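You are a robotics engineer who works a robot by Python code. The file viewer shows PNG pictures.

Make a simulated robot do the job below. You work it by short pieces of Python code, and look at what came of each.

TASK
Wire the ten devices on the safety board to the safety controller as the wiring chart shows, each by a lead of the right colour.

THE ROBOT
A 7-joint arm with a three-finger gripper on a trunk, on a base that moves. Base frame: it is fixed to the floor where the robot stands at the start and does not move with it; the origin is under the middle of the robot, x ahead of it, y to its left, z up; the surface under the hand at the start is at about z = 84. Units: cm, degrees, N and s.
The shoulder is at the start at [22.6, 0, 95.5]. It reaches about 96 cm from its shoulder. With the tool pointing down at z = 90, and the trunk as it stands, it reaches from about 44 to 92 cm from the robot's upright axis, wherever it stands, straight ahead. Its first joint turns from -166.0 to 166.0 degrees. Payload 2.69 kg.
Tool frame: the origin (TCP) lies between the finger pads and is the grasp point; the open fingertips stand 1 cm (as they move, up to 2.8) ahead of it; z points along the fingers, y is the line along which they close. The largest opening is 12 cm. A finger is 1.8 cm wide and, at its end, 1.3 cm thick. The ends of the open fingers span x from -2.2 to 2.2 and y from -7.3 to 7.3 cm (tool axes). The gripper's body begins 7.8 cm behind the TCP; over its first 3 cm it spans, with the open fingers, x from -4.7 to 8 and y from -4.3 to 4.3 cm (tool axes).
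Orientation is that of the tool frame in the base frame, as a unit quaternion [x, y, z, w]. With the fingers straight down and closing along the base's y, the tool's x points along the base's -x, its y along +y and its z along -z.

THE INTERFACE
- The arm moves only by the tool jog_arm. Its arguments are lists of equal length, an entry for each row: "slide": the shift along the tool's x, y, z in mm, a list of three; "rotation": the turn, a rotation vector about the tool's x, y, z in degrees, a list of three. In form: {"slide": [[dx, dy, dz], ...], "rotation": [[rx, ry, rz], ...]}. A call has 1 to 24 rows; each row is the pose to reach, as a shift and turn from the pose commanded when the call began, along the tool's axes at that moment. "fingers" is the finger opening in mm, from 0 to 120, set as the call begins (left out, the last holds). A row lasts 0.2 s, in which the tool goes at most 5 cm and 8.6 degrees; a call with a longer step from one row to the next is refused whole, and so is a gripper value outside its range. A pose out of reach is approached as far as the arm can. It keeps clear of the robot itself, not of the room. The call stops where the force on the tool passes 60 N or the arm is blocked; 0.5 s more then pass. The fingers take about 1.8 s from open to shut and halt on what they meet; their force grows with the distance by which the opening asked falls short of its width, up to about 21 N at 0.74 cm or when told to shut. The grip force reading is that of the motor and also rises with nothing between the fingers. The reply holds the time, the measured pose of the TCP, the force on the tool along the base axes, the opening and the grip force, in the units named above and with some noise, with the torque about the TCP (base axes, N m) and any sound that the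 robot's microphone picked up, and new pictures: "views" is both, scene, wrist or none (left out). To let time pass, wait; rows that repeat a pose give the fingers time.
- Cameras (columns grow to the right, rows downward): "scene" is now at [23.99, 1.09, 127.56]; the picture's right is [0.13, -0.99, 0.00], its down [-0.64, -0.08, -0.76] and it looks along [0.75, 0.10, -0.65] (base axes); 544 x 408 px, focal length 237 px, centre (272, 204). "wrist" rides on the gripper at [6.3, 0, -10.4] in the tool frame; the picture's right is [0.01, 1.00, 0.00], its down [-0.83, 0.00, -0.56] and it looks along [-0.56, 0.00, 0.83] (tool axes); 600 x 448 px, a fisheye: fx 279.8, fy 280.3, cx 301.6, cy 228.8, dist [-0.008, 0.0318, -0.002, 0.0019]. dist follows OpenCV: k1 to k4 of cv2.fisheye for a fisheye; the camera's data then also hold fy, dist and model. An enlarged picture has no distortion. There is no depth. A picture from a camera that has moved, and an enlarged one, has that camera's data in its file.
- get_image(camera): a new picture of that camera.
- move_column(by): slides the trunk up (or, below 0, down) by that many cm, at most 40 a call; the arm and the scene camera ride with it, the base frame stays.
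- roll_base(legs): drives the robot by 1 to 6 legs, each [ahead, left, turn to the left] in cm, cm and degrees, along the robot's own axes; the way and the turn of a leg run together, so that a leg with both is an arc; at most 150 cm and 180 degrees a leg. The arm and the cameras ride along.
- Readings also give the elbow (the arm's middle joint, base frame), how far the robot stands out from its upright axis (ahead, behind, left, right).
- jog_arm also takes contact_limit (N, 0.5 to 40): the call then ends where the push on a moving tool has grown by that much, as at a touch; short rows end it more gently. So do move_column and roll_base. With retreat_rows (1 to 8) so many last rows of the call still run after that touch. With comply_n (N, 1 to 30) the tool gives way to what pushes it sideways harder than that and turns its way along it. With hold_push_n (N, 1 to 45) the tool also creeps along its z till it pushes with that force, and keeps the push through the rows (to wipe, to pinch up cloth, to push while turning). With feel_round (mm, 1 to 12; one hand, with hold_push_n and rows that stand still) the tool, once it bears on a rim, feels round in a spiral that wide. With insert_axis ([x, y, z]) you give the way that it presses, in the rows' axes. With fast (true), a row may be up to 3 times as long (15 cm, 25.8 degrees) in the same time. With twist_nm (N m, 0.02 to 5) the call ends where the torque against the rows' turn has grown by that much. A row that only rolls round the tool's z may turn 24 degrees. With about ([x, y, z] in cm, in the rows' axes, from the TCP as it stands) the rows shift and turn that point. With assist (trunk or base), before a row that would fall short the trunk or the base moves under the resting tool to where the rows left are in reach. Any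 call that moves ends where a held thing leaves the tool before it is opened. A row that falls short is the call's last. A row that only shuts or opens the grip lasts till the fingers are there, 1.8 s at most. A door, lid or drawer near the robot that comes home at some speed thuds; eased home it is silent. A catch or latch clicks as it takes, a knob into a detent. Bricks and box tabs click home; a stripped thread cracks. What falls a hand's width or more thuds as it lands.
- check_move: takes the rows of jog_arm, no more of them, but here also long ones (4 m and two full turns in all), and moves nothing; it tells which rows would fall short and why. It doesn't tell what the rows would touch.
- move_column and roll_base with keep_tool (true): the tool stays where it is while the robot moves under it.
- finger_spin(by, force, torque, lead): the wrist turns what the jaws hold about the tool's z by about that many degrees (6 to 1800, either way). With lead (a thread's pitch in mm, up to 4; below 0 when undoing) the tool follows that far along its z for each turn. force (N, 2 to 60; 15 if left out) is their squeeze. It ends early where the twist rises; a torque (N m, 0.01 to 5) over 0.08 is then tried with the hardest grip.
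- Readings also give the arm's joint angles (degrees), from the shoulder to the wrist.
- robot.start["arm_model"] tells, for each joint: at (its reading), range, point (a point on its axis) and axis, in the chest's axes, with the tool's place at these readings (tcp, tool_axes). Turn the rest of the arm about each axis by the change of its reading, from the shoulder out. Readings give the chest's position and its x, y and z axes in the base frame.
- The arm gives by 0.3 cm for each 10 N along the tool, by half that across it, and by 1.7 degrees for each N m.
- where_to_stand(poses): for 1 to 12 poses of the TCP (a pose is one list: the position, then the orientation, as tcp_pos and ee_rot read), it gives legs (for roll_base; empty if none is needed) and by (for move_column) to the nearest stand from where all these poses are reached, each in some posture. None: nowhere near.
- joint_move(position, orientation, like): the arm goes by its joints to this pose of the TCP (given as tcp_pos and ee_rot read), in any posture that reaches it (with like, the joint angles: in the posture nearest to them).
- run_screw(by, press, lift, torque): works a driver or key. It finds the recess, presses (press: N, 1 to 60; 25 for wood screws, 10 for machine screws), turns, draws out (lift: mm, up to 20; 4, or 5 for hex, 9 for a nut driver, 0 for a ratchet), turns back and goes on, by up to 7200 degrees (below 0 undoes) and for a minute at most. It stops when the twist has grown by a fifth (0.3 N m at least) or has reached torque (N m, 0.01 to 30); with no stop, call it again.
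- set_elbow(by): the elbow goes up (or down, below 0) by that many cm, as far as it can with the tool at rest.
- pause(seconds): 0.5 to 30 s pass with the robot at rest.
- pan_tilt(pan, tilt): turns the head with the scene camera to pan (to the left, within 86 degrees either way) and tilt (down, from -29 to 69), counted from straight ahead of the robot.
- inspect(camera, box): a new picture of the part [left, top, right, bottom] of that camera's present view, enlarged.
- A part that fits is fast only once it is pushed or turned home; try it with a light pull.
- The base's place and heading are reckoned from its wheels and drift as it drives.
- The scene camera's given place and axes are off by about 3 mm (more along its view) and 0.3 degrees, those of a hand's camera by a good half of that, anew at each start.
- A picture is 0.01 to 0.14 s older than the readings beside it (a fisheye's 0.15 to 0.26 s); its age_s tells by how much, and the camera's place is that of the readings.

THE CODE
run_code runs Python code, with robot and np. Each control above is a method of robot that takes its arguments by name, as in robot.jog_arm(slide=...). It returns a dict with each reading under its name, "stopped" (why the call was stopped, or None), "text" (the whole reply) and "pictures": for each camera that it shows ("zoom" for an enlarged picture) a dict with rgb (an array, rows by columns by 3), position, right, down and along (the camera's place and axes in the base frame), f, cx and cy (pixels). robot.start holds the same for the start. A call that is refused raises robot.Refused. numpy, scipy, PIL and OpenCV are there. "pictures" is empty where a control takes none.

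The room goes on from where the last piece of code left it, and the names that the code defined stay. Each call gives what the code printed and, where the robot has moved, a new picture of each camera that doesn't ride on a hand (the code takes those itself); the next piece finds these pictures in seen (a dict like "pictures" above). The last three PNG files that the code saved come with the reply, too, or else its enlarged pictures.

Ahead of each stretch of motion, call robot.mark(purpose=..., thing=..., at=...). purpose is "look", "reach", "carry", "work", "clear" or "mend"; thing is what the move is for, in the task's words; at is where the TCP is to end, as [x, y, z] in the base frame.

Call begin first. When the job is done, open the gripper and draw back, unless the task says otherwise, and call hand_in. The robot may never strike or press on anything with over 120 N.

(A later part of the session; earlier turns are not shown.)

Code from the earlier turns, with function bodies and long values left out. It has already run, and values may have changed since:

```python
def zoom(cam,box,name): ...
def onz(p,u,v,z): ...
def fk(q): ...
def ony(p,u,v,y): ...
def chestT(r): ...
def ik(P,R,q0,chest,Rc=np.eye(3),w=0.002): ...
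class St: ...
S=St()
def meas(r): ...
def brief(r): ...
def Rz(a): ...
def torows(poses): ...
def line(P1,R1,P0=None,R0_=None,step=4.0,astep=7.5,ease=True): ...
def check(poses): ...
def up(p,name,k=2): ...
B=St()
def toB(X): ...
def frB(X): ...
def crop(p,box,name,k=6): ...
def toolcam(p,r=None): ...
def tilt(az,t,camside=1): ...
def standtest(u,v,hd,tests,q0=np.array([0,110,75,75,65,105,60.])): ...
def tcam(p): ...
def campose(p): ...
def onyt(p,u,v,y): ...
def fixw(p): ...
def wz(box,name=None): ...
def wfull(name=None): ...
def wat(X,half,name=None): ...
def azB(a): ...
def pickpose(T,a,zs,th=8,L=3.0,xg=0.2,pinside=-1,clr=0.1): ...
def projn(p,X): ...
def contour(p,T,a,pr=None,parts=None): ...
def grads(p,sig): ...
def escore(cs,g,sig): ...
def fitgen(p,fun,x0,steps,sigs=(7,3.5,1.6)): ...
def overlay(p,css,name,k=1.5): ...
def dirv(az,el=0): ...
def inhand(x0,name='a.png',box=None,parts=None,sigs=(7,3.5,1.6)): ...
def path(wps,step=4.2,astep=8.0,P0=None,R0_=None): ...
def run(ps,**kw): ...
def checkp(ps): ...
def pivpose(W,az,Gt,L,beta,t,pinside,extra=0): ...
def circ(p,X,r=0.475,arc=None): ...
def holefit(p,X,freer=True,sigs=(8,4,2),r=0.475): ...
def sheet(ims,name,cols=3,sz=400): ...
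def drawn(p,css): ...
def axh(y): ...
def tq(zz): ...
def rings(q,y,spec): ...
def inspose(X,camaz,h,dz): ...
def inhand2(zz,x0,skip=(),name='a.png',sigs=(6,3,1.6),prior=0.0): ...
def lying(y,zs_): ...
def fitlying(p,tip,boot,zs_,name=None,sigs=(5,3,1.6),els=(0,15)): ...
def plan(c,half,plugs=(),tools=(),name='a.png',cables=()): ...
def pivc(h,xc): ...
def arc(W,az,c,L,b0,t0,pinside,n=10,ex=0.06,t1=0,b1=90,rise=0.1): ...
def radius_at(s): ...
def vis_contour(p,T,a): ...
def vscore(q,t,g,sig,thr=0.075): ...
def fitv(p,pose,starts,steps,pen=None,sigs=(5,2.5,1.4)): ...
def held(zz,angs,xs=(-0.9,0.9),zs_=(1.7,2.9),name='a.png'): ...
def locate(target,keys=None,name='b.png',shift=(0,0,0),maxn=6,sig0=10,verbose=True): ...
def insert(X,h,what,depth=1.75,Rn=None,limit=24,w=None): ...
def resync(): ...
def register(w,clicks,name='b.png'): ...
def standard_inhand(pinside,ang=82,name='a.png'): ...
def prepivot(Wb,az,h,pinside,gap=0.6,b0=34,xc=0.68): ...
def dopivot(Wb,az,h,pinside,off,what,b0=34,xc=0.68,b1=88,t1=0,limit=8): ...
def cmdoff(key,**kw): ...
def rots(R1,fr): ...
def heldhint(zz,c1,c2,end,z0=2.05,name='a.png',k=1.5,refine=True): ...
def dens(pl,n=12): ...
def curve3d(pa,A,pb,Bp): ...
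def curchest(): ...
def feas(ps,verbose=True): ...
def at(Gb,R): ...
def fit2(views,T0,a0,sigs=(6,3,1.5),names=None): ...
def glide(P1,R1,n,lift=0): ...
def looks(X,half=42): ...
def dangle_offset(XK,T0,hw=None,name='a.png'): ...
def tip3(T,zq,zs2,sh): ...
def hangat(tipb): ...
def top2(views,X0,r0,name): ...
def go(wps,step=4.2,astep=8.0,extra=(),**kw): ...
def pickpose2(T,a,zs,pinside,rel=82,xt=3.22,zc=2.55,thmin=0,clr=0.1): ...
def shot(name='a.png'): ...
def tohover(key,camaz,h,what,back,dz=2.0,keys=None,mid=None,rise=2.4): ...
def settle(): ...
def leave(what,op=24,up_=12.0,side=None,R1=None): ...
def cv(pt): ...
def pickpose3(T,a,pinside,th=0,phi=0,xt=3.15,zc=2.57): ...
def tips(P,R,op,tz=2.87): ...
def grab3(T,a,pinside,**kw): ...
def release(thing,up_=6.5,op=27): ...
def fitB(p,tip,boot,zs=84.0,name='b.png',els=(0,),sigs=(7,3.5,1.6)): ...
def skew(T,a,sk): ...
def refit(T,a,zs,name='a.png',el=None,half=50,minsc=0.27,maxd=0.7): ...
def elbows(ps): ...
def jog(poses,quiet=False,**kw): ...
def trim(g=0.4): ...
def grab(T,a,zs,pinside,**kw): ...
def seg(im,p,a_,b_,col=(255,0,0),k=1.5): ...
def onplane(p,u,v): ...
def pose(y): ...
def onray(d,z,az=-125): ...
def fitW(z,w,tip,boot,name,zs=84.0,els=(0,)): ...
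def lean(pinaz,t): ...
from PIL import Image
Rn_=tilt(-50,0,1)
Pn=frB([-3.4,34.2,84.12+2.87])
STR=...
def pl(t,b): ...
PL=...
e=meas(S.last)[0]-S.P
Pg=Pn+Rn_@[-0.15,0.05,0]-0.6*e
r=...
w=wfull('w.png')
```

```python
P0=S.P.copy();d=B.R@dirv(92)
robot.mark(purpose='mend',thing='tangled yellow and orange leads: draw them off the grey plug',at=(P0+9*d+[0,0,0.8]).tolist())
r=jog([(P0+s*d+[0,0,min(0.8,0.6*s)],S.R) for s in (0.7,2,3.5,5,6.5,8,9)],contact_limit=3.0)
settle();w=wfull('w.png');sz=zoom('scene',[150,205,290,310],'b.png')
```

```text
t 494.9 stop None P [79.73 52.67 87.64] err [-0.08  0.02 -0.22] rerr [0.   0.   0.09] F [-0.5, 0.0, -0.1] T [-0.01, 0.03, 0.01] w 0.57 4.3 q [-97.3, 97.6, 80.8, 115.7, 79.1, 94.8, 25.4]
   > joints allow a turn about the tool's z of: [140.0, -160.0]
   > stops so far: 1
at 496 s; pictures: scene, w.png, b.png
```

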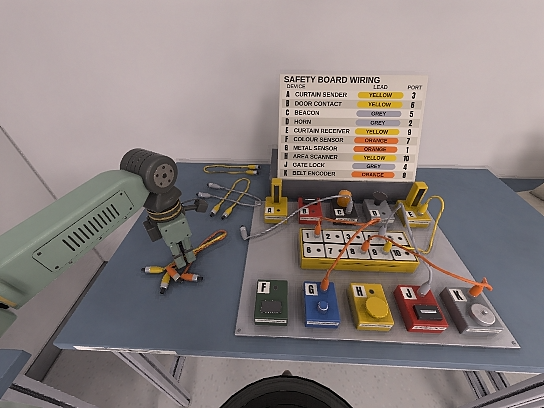

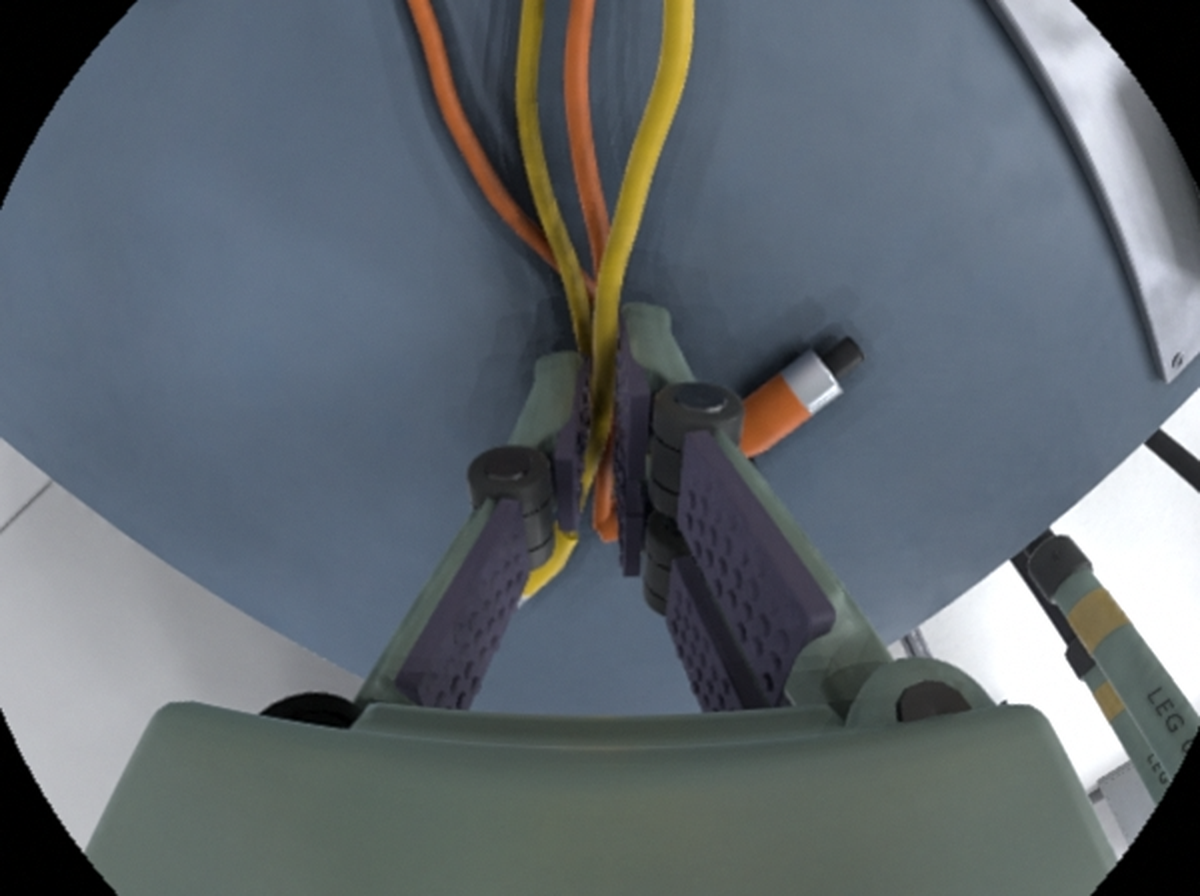

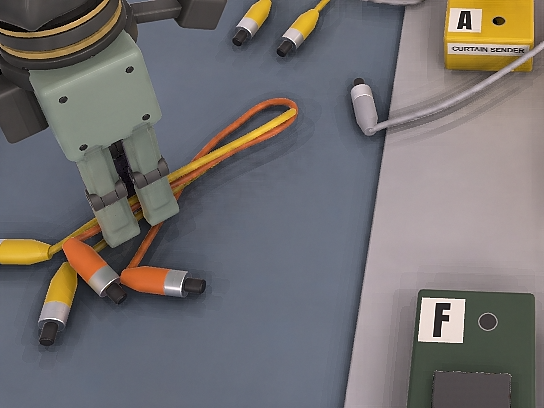

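```python
Tg,ag=fitB(sz,(358,80),(371,132),zs=84.0,name='b.png')[:2]
print(toB(Tg),azB(ag))
P0=S.P.copy()
robot.mark(purpose='clear',thing='yellow and orange leads',at=(P0+[0,0,6]).tolist())
r=jog([(P0-[0,0,0.5],S.R)],fingers=22,quiet=True)
r=jog([(P0+[0,0,z_],S.R) for z_ in (1,3.2,5.5)],contact_limit=4)
settle();w=wfull('w.png');sz=zoom('scene',[130,205,290,325],'a.png')
```

```text
tip [357.99  79.98  84.73] boot [359.22  84.92  84.82] az -104.0 el 1.0 score 0.01
[357.99  79.98  84.73] -104.03280417524175
t 499.3 stop None P [79.92 52.53 93.34] err [ 0.11 -0.12 -0.02] rerr [0.   0.   0.09] F [-0.3, 0.6, 0.1] T [-0.01, -0.01, 0.02] w 2.2 0.2 q [-96.8, 101.6, 75.2, 112.8, 73.4, 98.7, 26.0]
   > joints allow a turn about the tool's z of: [150.0, -90.0]
   > stops so far: 1
at 500 s; pictures: scene, b.png, w.png, a.png
```

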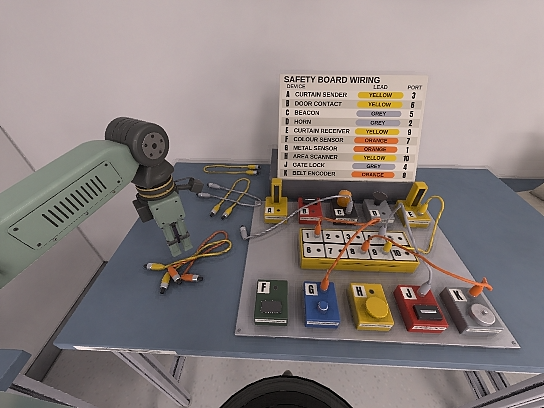

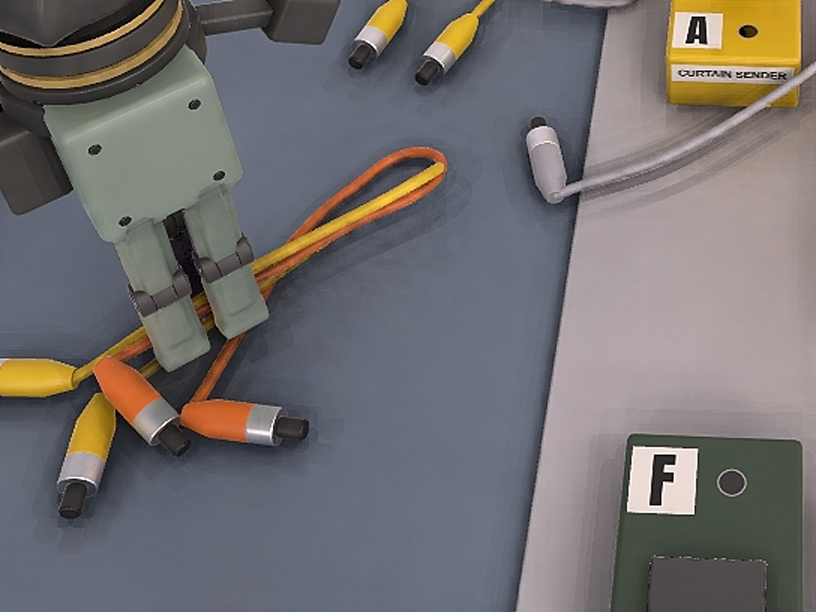

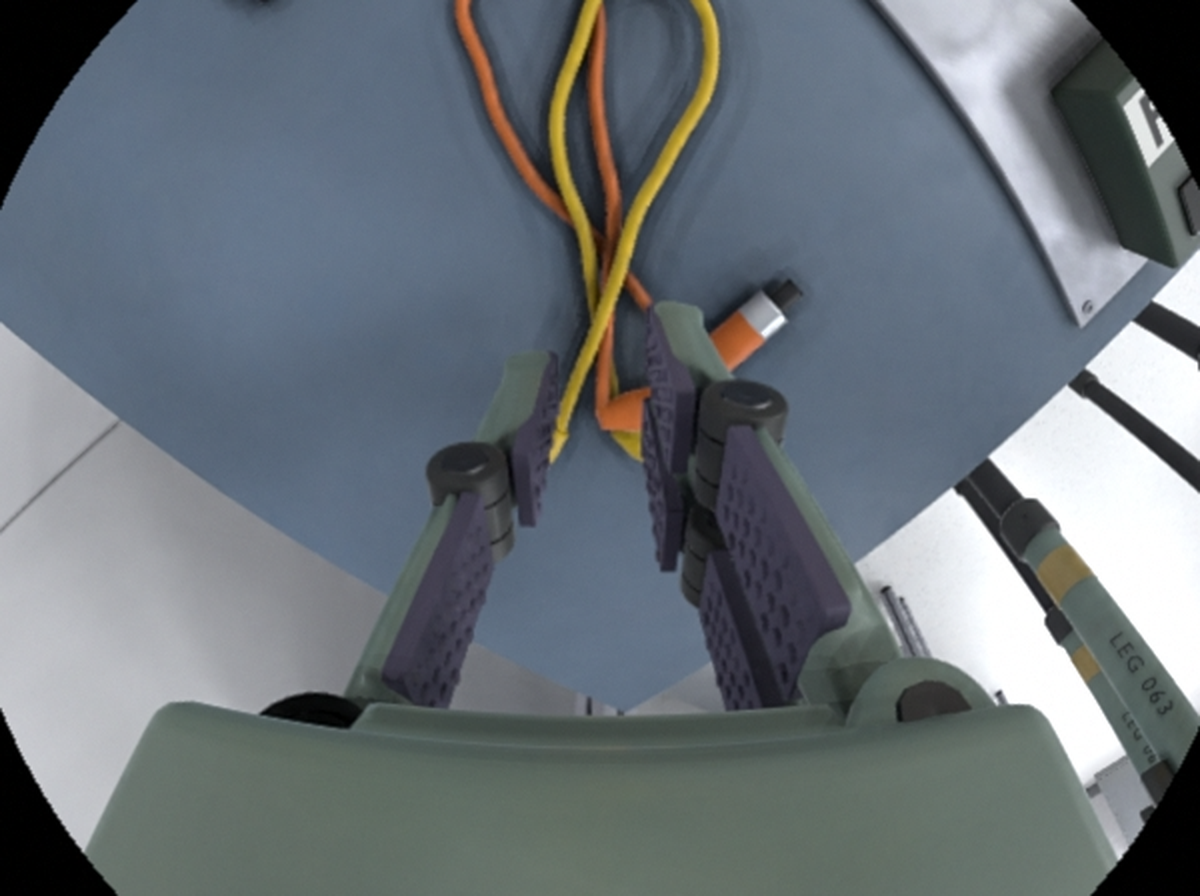

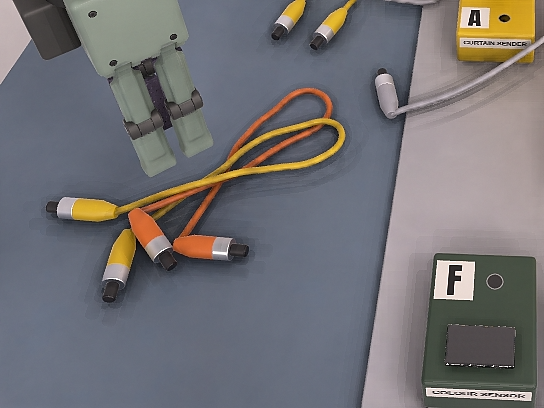

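```python
sz2=zoom('scene',[222,215,278,257],'a.png')
t_=projn(sz2,np.array([onz(sz,381,70,84.75),onz(sz,392,115,84.75)]))
Tg,ag=fitlying(sz2,t_[0],t_[1],84.0,'b.png',sigs=(7,4,2.5,1.6),els=(0,))[:2]
print(toB(Tg),azB(ag),toB(Tg-5.1*ag))
```

```text
tip [ 8.67 30.65 84.57] boot [ 3.83 29.23 85.36] az 16.3 el 8.9 score 0.311
[ 8.67 30.65 84.57] 16.333305326691995 [ 3.83 29.23 85.36]
at 500 s; pictures: a.png, b.png
```

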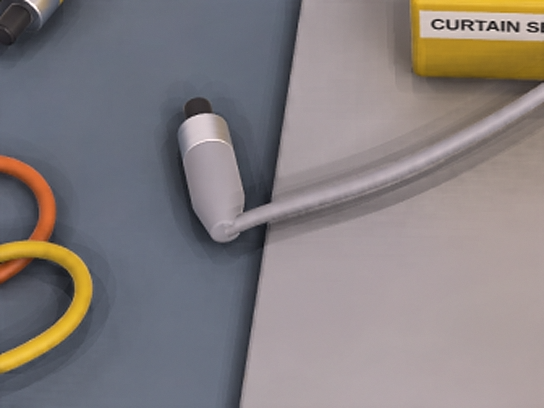

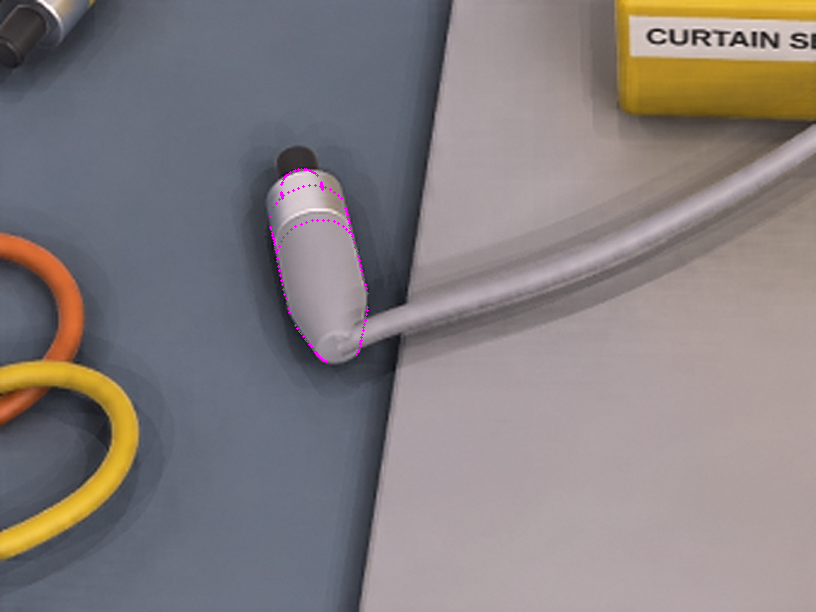

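```python
PK=dict(zc=2.35,xt=3.15,rel=85)
Tg=frB([8.8,30.7,84.75]);ag=B.R@dirv(16)
P,R=pickpose2(Tg,ag,84.0,-1,**PK)
trim()
Rm=rots(R,[0.5])[0]
wps=[(frB([1,36,94]),Rm),(P+[0,0,3.2],R)]
print(elbows(path(wps)))
robot.mark(purpose='reach',thing='grey lead: second plug',at=P.tolist())
r=go(wps,extra=[(P,R)],fingers=21)
settle();w=wfull('w.png')
Tg,ag=refit(Tg,ag,84.0,el=0,maxd=1.2)
```

```text
pick: tilt 5.0 finger clearance 0.1 tip in tool [-3.15  0.    2.62]
[-23.9   51.46 106.14]
t 503.5 stop None P [86.7  37.57 90.36] err [-0.01 -0.08  0.08] rerr [-0.27  0.28  0.3 ] F [-0.6, 0.0, -0.2] T [-0.01, -0.01, -0.03] w 2.05 0.0 q [-74.4, 96.6, 77.0, 111.8, 83.1, 96.9, 120.1]
   > joints allow a turn about the tool's z of: [50.0, -270.0]
   > stops so far: 1
refit tip [ 9.06 30.76 84.75] az 16.9 el 0 score 0.351 moved [0.26 0.06 0.  ]
at 504 s; pictures: scene, w.png, a.png
```

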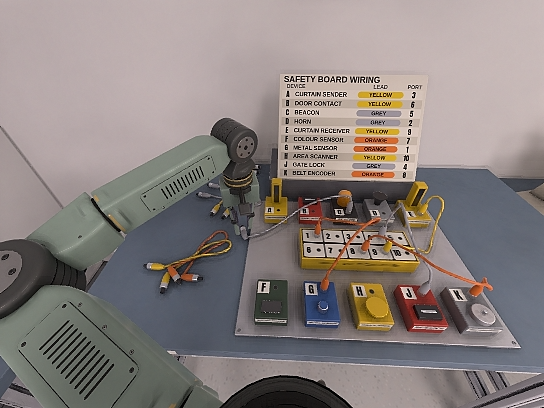

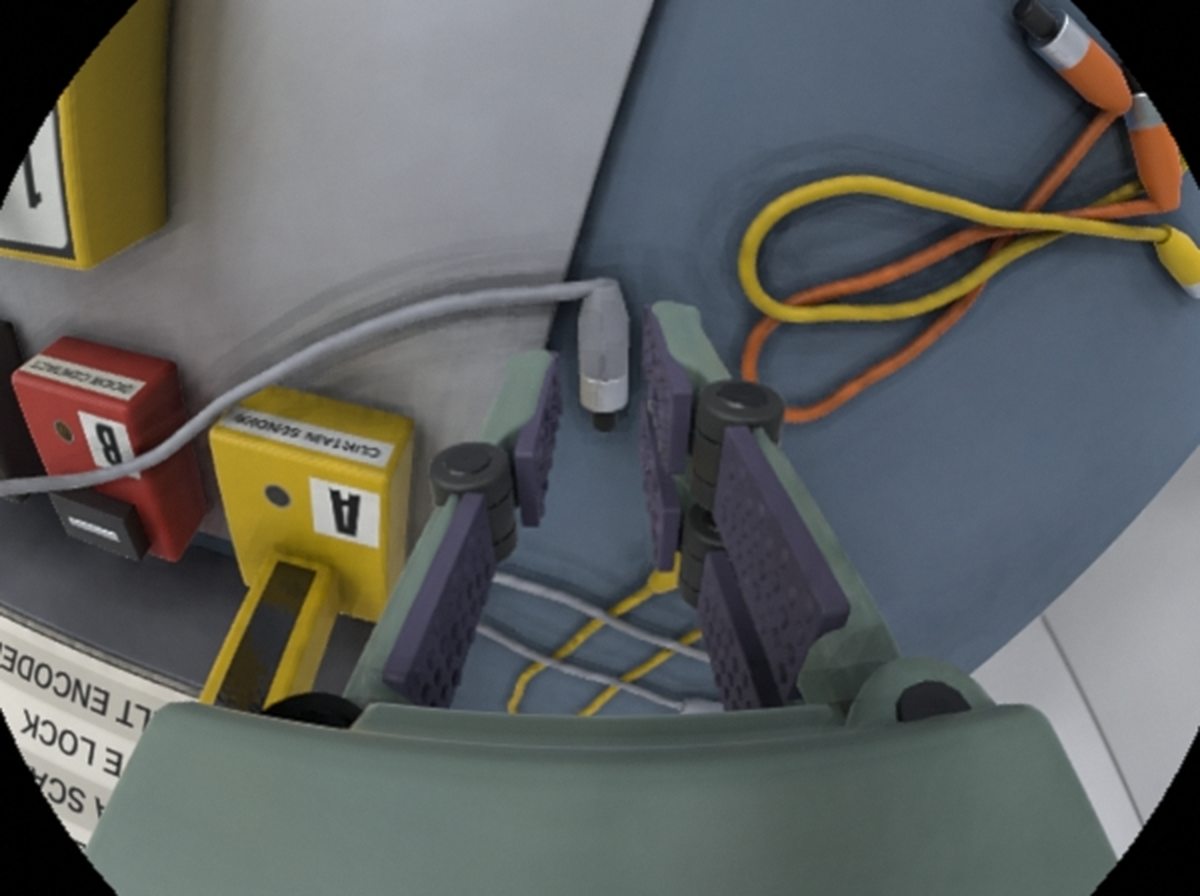

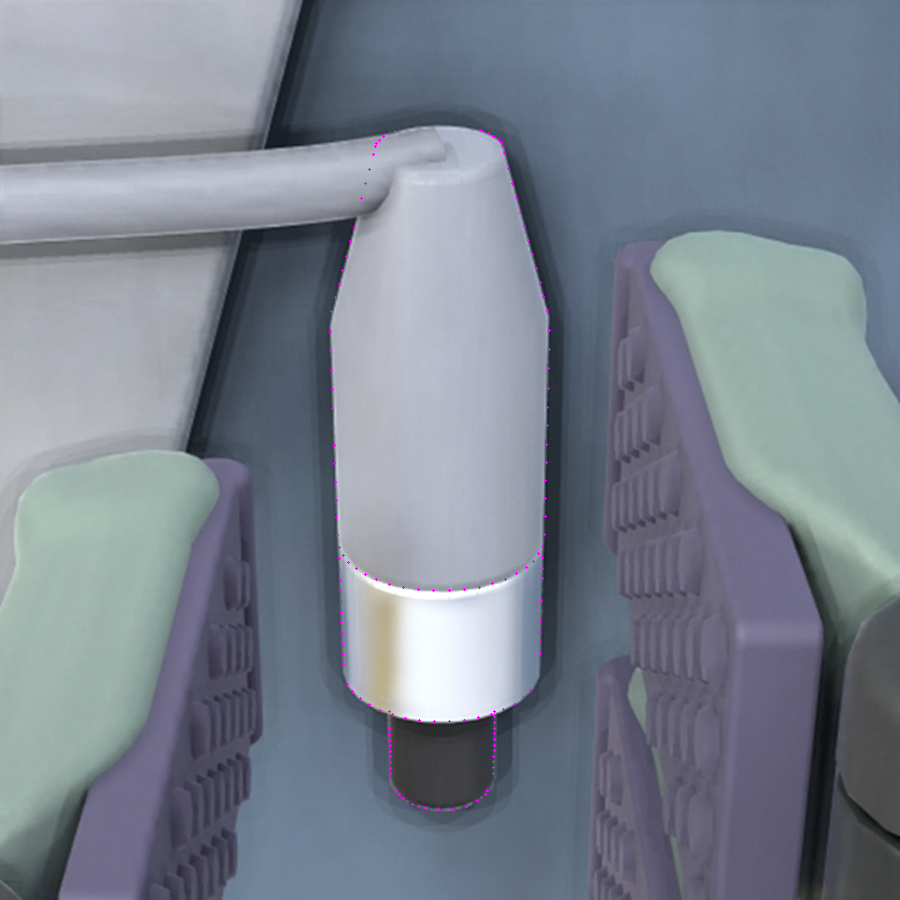

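```python
ed=[toB(onz(w,q[0]/2,q[1]/2,84.5)) for q in [(649,0),(567,270),(549,345)]];print(ed)
P,R=pickpose2(Tg,ag,84.0,-1,**PK)
vmin=min(toB(P+R@[x,-2.35,2.87])[1] for x in(-.9,.9));need=ed[1][1]+0.12-vmin;print('shift',need)
lat=R[:,1].copy();lat[2]=0;lat/=np.linalg.norm(lat);sh=lat*need/(B.R.T@lat)[1]
e=w['P']-S.P;print(e)
zl=min((P+R@[x,-1.5,2.87])[2] for x in(-.9,.9));dz=84.62-zl;print('raise',dz)
Pc=P-0.8*e
r=jog([(Pc+[0,0,2.0],R),(Pc+[0,0,dz+0.5],R),(Pc+[0,0,dz],R),(Pc+0.5*sh+[0,0,dz],R),(Pc+sh+[0,0,dz],R),(Pc+sh+[0,0,0.2],R),(Pc+sh-0.15*lat*0,R)],contact_limit=4)
settle();zz=wz([240,135,360,255],'a.png');w=wfull('w.png')
```

```text
[array([-3.76, 28.08, 84.5 ]), array([ 4.17, 28.16, 84.5 ]), array([ 6.71, 28.26, 84.5 ])]
pick: tilt 5.0 finger clearance 0.1 tip in tool [-3.15 -0.    2.62]
shift 0.9382794496713878
[ 0.06 -0.12  0.05]
raise 0.476431163294464
t 506.4 stop None P [86.75 38.76 86.95] err [-0.06  0.09 -0.09] rerr [-0.19  0.28 -0.06] F [-0.4, -0.5, -0.4] T [0.01, 0.0, 0.0] w 2.05 0.0 q [-75.9, 94.3, 80.3, 112.9, 86.3, 94.7, 120.6]
   > joints allow a turn about the tool's z of: [50.0, -290.0]
   > stops so far: 1
at 507 s; pictures: scene, a.png, w.png
```

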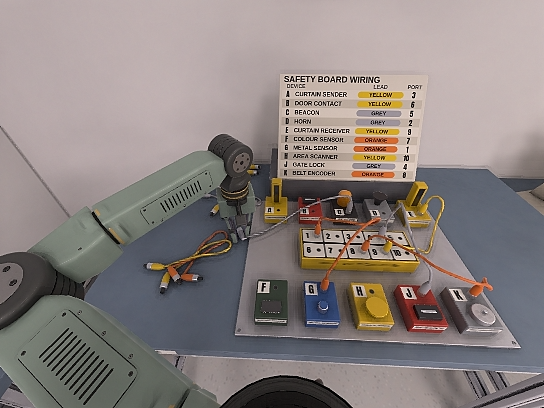

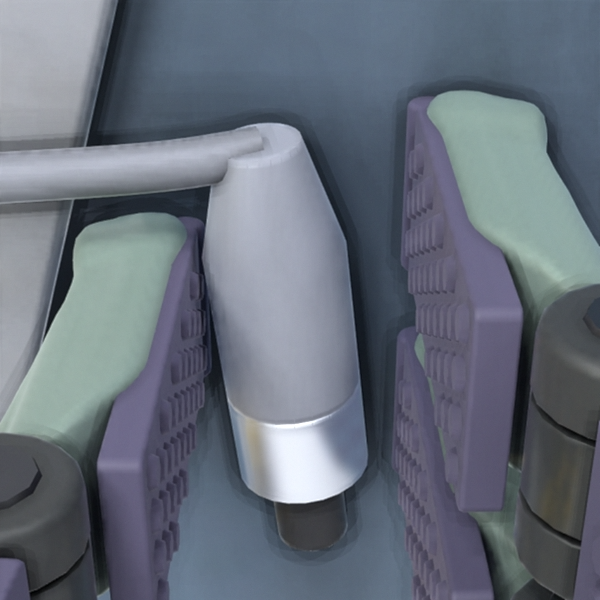

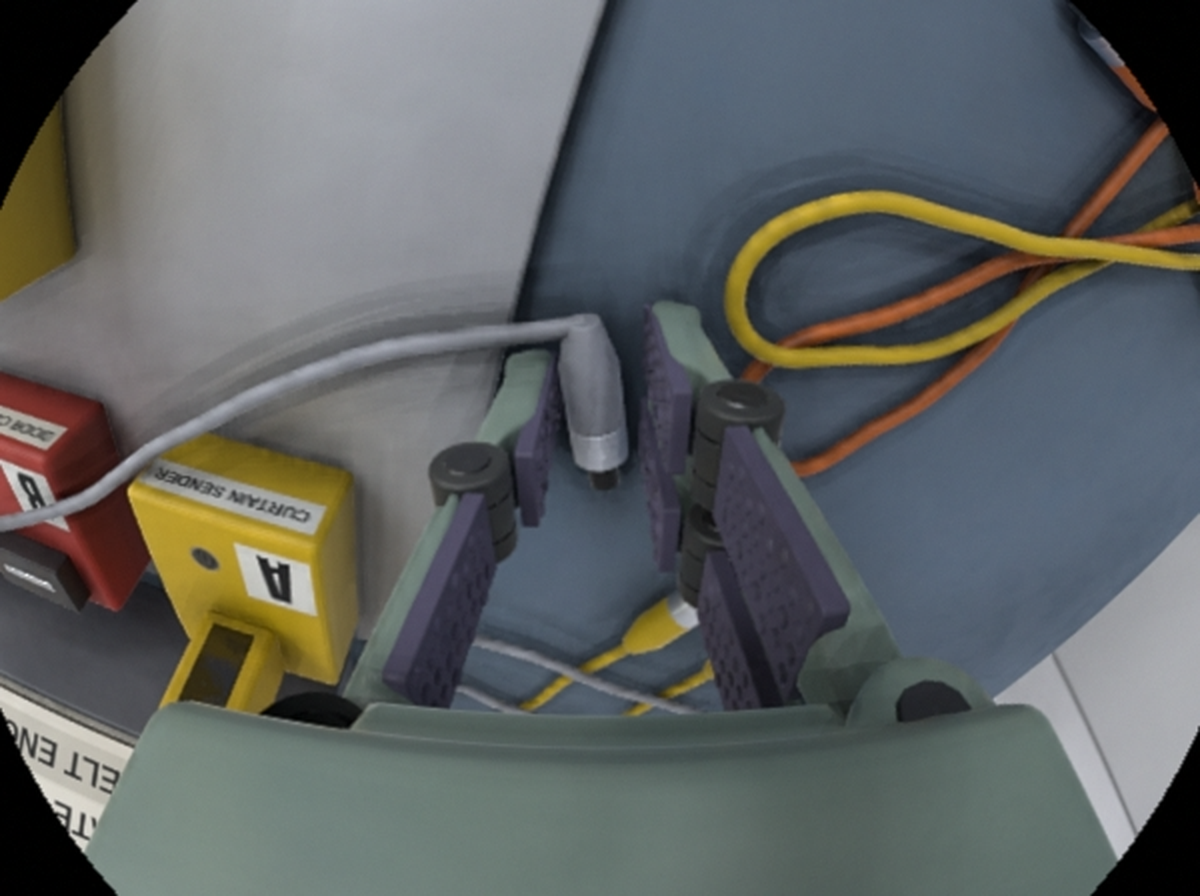

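```python
r=jog([(S.P,S.R)],fingers=12);settle()
h,zz=standard_inhand(-1,85,'a.png')
print(pivc(h,-0.68))
```

```text
t 507.6 stop None P [86.74 38.78 86.94] err [-0.07  0.11 -0.1 ] rerr [-0.17  0.05 -0.05] F [0.8, 0.0, 0.3] T [0.01, 0.0, 0.01] w 1.53 6.1 q [-76.0, 94.3, 80.3, 112.9, 86.4, 94.6, 120.6]
   > mean force: [-0.07, -0.39, -0.22]
   > joints allow a turn about the tool's z of: [50.0, -290.0]
   > stops so far: 1
held: tip [-3.19  0.01  2.64] angle [-88.13   0.11] G3 [-0.19  0.    2.54] score 0.785
(array([-0.68,  0.  ,  2.56]), np.float64(2.507752619967631))
at 508 s; pictures: scene, a.png
```

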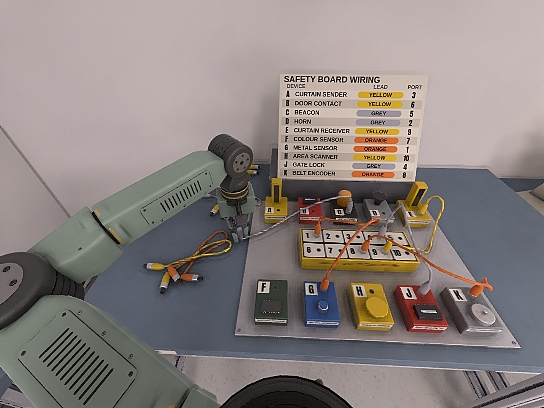

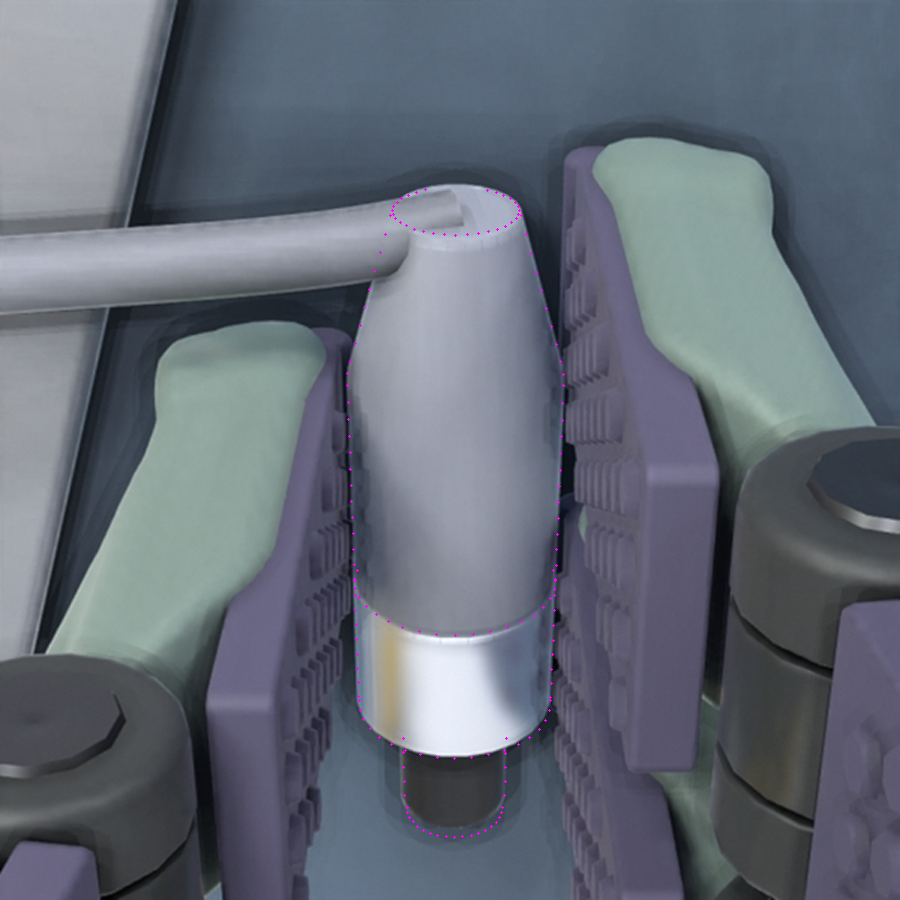

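```python
h=np.array([-3.15,0,2.62,-86,0])
Wb=[5.13,-10.9,87.87];az=188
P,R=prepivot(Wb,az,h,-1)
Ph=P+[0,0,2.2]-0.3*(B.R@dirv(az))
print(toB(P))
wps=[(frB([6.0,29,91.5]),tilt(-158,4,1)),(frB([6.2,21,100]),tilt(-105,0,1)),(frB([7,9,108]),tilt(-45,0,1)),(frB([7.5,-4,109]),tilt(az-180,6,1)@np.eye(3) if False else tilt(180,6,-1)),(frB([8.3,-10.8,101]),tilt(az,20,-1)),(Ph,R)]
ps=path(wps);print(len(ps),elbows(ps))
feas(ps[::4]+[(P,R)])
```

```text
[  7.35 -10.59  91.38]
27 [-24.15  51.58 106.66]
[ 5.71 30.1  88.96] [-74.  96.  79. 112.  84.  96. 118.] 0.0
[ 6.26 25.06 96.51] [-67. 106.  75. 105.  73.  99.  85.] 0.0
[  6.23  20.29 100.62] [-62. 114.  76. 101.  64.  98.  52.] 0.0
[  6.64  14.42 105.62] [-55. 124.  79.  94.  55.  97.  20.] 0.0
[  7.07   7.36 108.23] [-44. 124.  78.  88.  56. 100. -18.] 0.0
[  7.32  -1.67 108.97] [-30. 124.  79.  84.  61. 100. -57.] 0.0
[  8.21 -10.81  99.7 ] [-18. 123.  91.  94.  79.  86. -89.] 0.0
[  7.35 -10.59  91.38] [ -18.  120.   98.  107.   93.   80. -103.] 0.0
at 508 s; pictures: none, as the robot has not moved
```

```python
robot.mark(purpose='carry',thing='grey lead: second plug, to the controller\'s back wall to stand it upright',at=Ph.tolist())
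r=go(wps[:-1],extra=[(Ph,R),(P,R)])
settle();w=wfull('w.png');sz=zoom('scene',[290,140,460,290],'b.png')
```

```text
t 514.0 stop None P [ 82.12  -2.81 101.14] err [ 0.01 -0.05  0.14] rerr [ 0.06 -0.04  0.03] F [-0.6, 0.2, -0.1] T [0.01, -0.02, 0.0] w 1.53 6.3 q [-17.5, 114.5, 81.9, 91.7, 85.2, 96.4, -88.2]
   > joints allow a turn about the tool's z of: [260.0, -80.0]
   > stops so far: 1
at 515 s; pictures: scene, w.png, b.png
```

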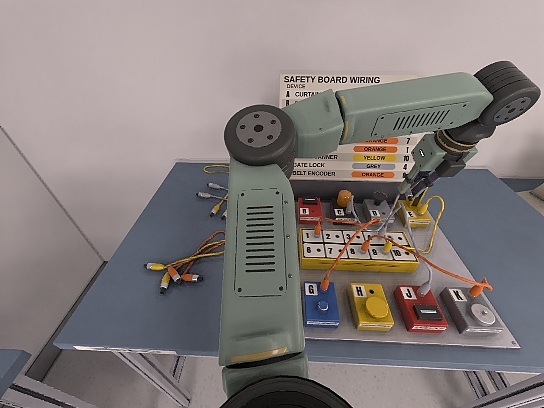

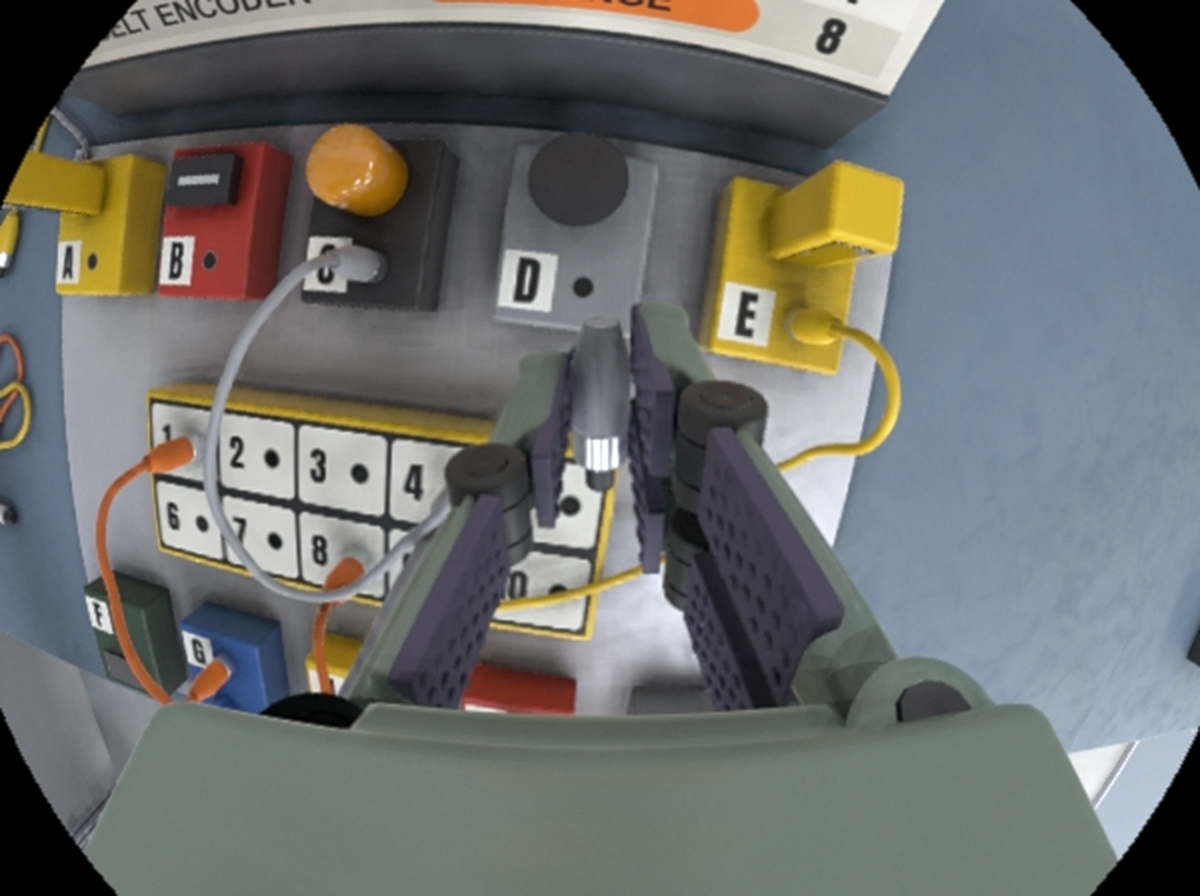

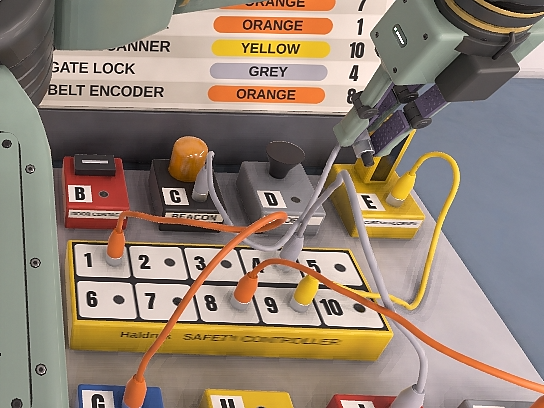

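```python
sz=zoom('scene',[340,170,420,240],'a.png');zb=wz([85,105,305,325],'b.png')
Image.fromarray(sz['rgb']).resize((1088,int(1088*sz['rgb'].shape[0]/sz['rgb'].shape[1])),Image.BICUBIC).save('a.png');print(sz['rgb'].shape)
```

```text
(408, 544, 3)
at 515 s; pictures: b.png, a.png
```

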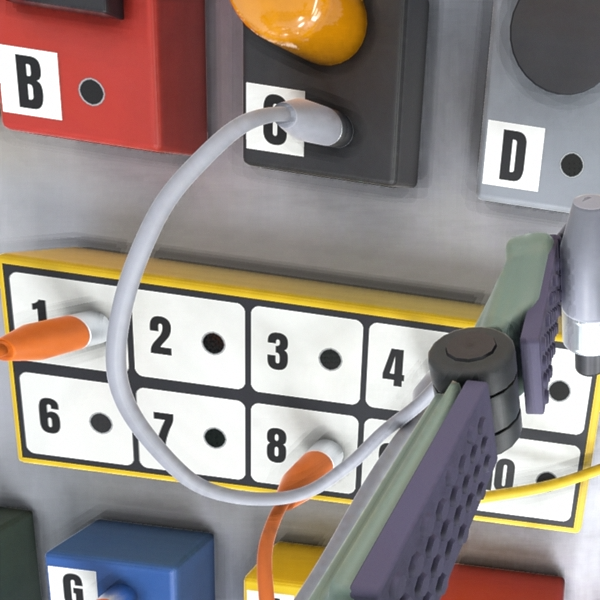

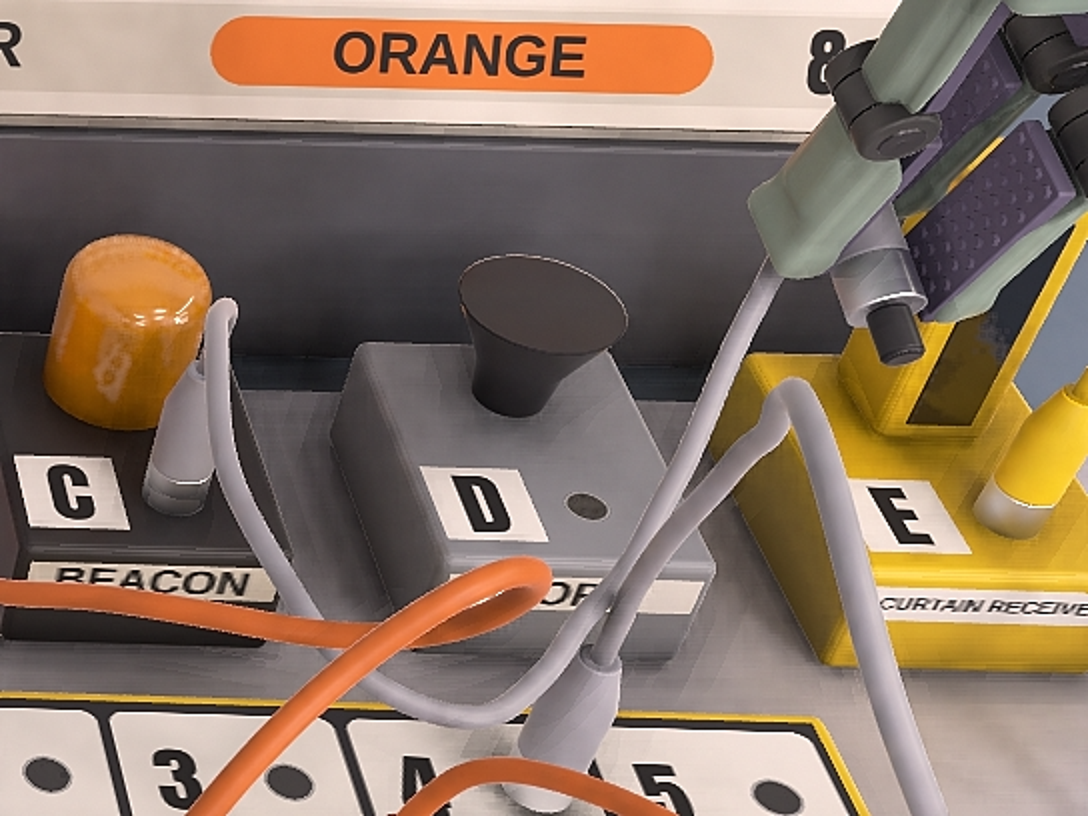

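```python
Bp_=[(x/2,y/2) for x,y in [(200,365),(215,315),(225,305),(217,380),(228,470),(265,560),(310,630),(370,688),(440,714),(500,710),(560,660),(610,590),(680,480),(730,360),(770,270)]]
cc=curve3d(zb,[(270,117),(215,150),(160,205),(125,290),(118,370),(150,440),(200,485),(270,498),(330,480),(390,425),(430,395)],sz,Bp_)
```

```text
(270, 117) [102. 174.] [12.24  0.7  92.97] 0.02
(215, 150) [110. 155.] [10.92  1.11 95.2 ] 0.0
(160, 205) [112. 152.] [ 9.2   1.73 96.69] 0.02
(125, 290) [110. 181.] [ 6.71  2.49 97.14] 0.01
(118, 370) [112. 220.] [ 4.24  2.89 97.09] 0.02
(150, 440) [131. 276.] [ 1.7   2.57 96.4 ] 0.02
(200, 485) [165. 325.] [-0.17  1.52 95.64] 0.05
(270, 498) [211. 354.] [-0.87 -0.33 94.79] 0.04
(330, 480) [252. 353.] [-0.2  -2.24 94.22] 0.02
(390, 425) [272. 336.] [ 1.79 -3.95 93.14] 0.01
(430, 395) [305. 295.] [ 3.49 -5.57 93.9 ] 0.01
at 515 s; pictures: none, as the robot has not moved
```

```python
trim()
r=go([(Ph,R)],extra=[(P,R)],step=3.0,contact_limit=5)
settle()
h,zz=standard_inhand(-1,85,'a.png')
off=cmdoff('5',keys=['5','10','D','3','2'])
w=wfull('w.png')
```

```text
t 518.1 stop None P [81.45 -2.35 93.35] err [-0.06  0.04 -0.23] rerr [-0.07  0.09 -0.04] F [0.0, -0.8, 0.0] T [0.01, 0.03, -0.02] w 1.53 6.2 q [-18.8, 109.0, 86.8, 105.3, 100.3, 92.9, -99.5]
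   > joints allow a turn about the tool's z of: [270.0, -80.0]
   > stops so far: 1
held: tip [-3.04 -0.01  2.58] angle [-84.39  -0.1 ] G3 [-0.06 -0.01  2.29] score 0.709
   5 [-0.23  0.13  0.  ] 0.462 0.5 True
   D [-0.13  0.16  0.  ] 0.467 0.37 True
   3 [-0.2   0.15  0.  ] 0.462 0.5 True
   2 [-0.18  0.15  0.  ] 0.462 0.56 True
offset of 5 [-0.2   0.13  0.06] from ['5', 'D', '3', '2']
commanded offset [-0.15  0.13 -0.02]
at 519 s; pictures: scene, a.png, b.png, w.png
```

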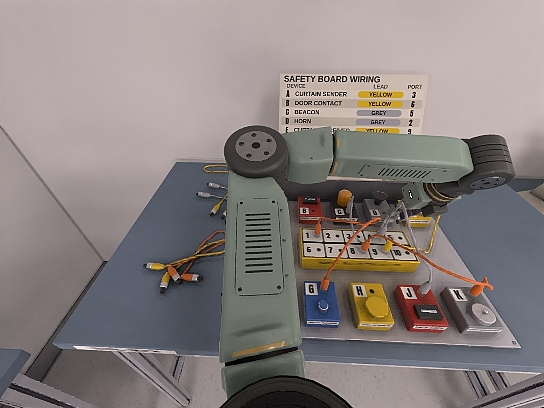

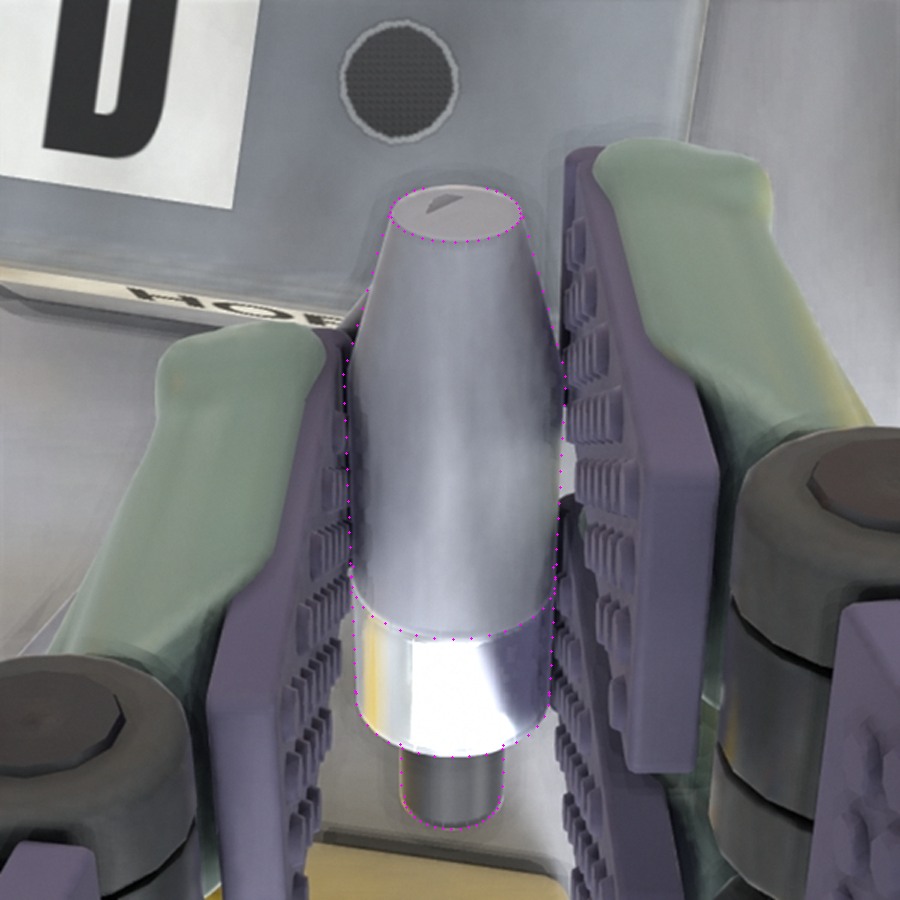

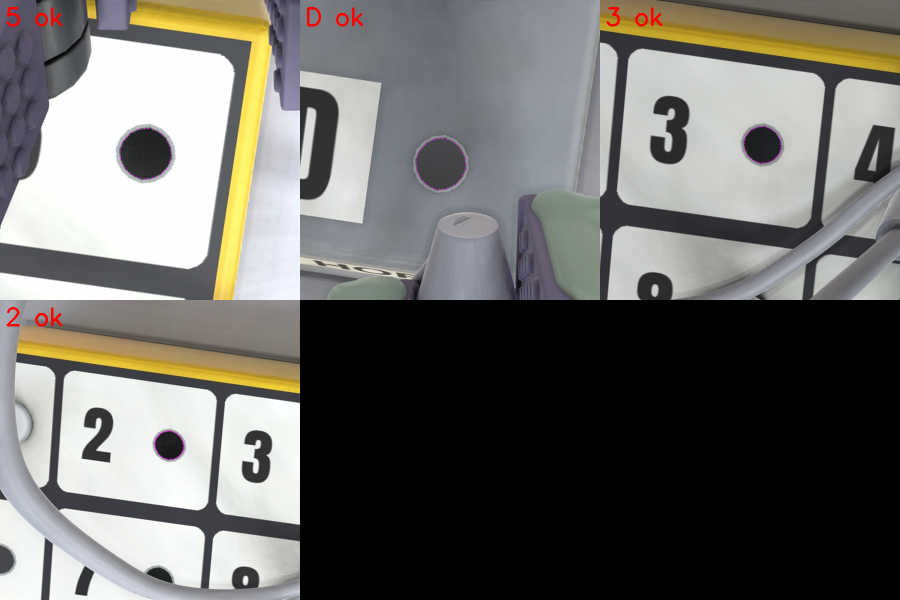

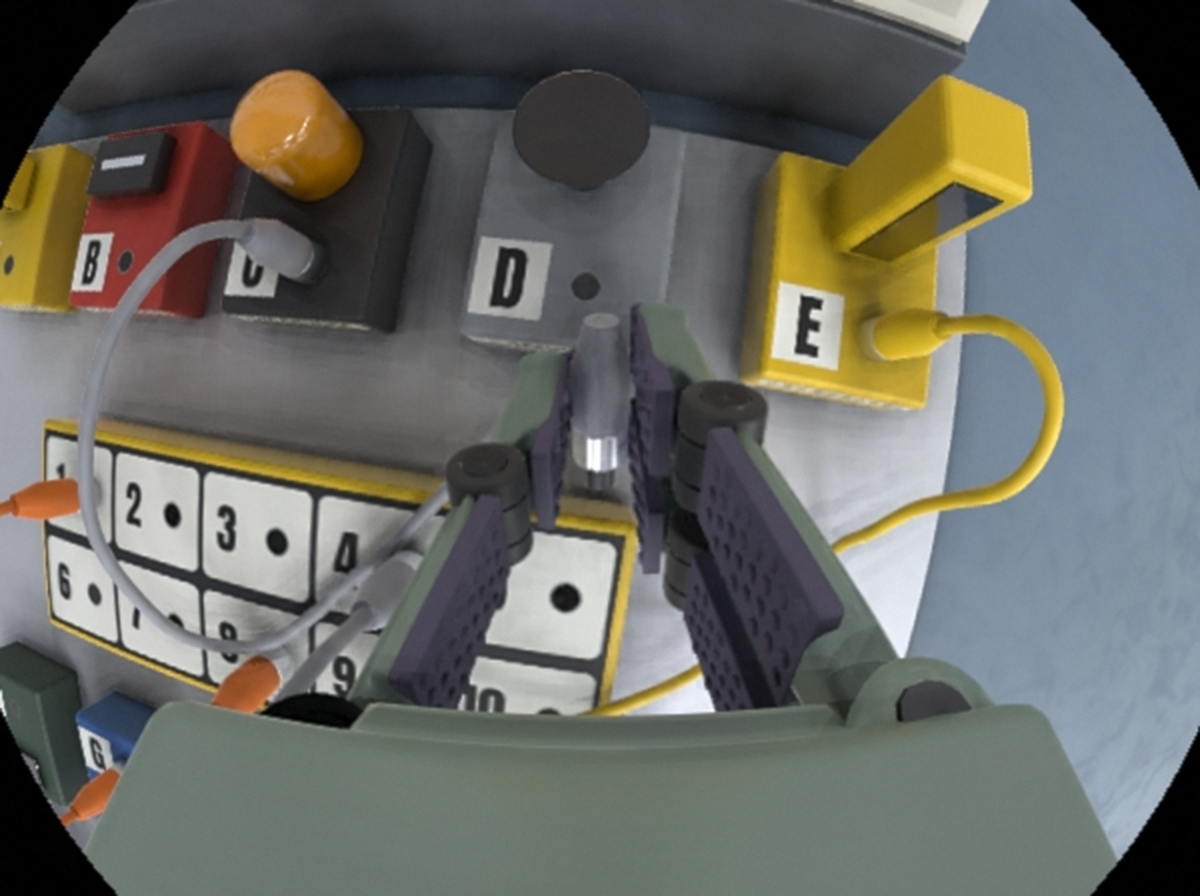

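```python
r=dopivot(Wb,az,h,-1,off,'grey lead, second plug',b1=86)
settle();zz=shot('a.png');w=wfull('w.png')
```

```text
t 522.1 stop None P [79.91 -2.22 92.41] err [-0.12 -0.04 -0.23] rerr [-0.   -0.11 -0.17] F [1.9, 0.1, 0.9] T [-0.03, -0.16, 0.04] w 1.5 6.4 q [-17.2, 101.7, 81.5, 88.0, 78.7, 98.7, -85.4]
   > joints allow a turn about the tool's z of: [250.0, -90.0]
   > stops so far: 1
at 523 s; pictures: scene, a.png, w.png
```

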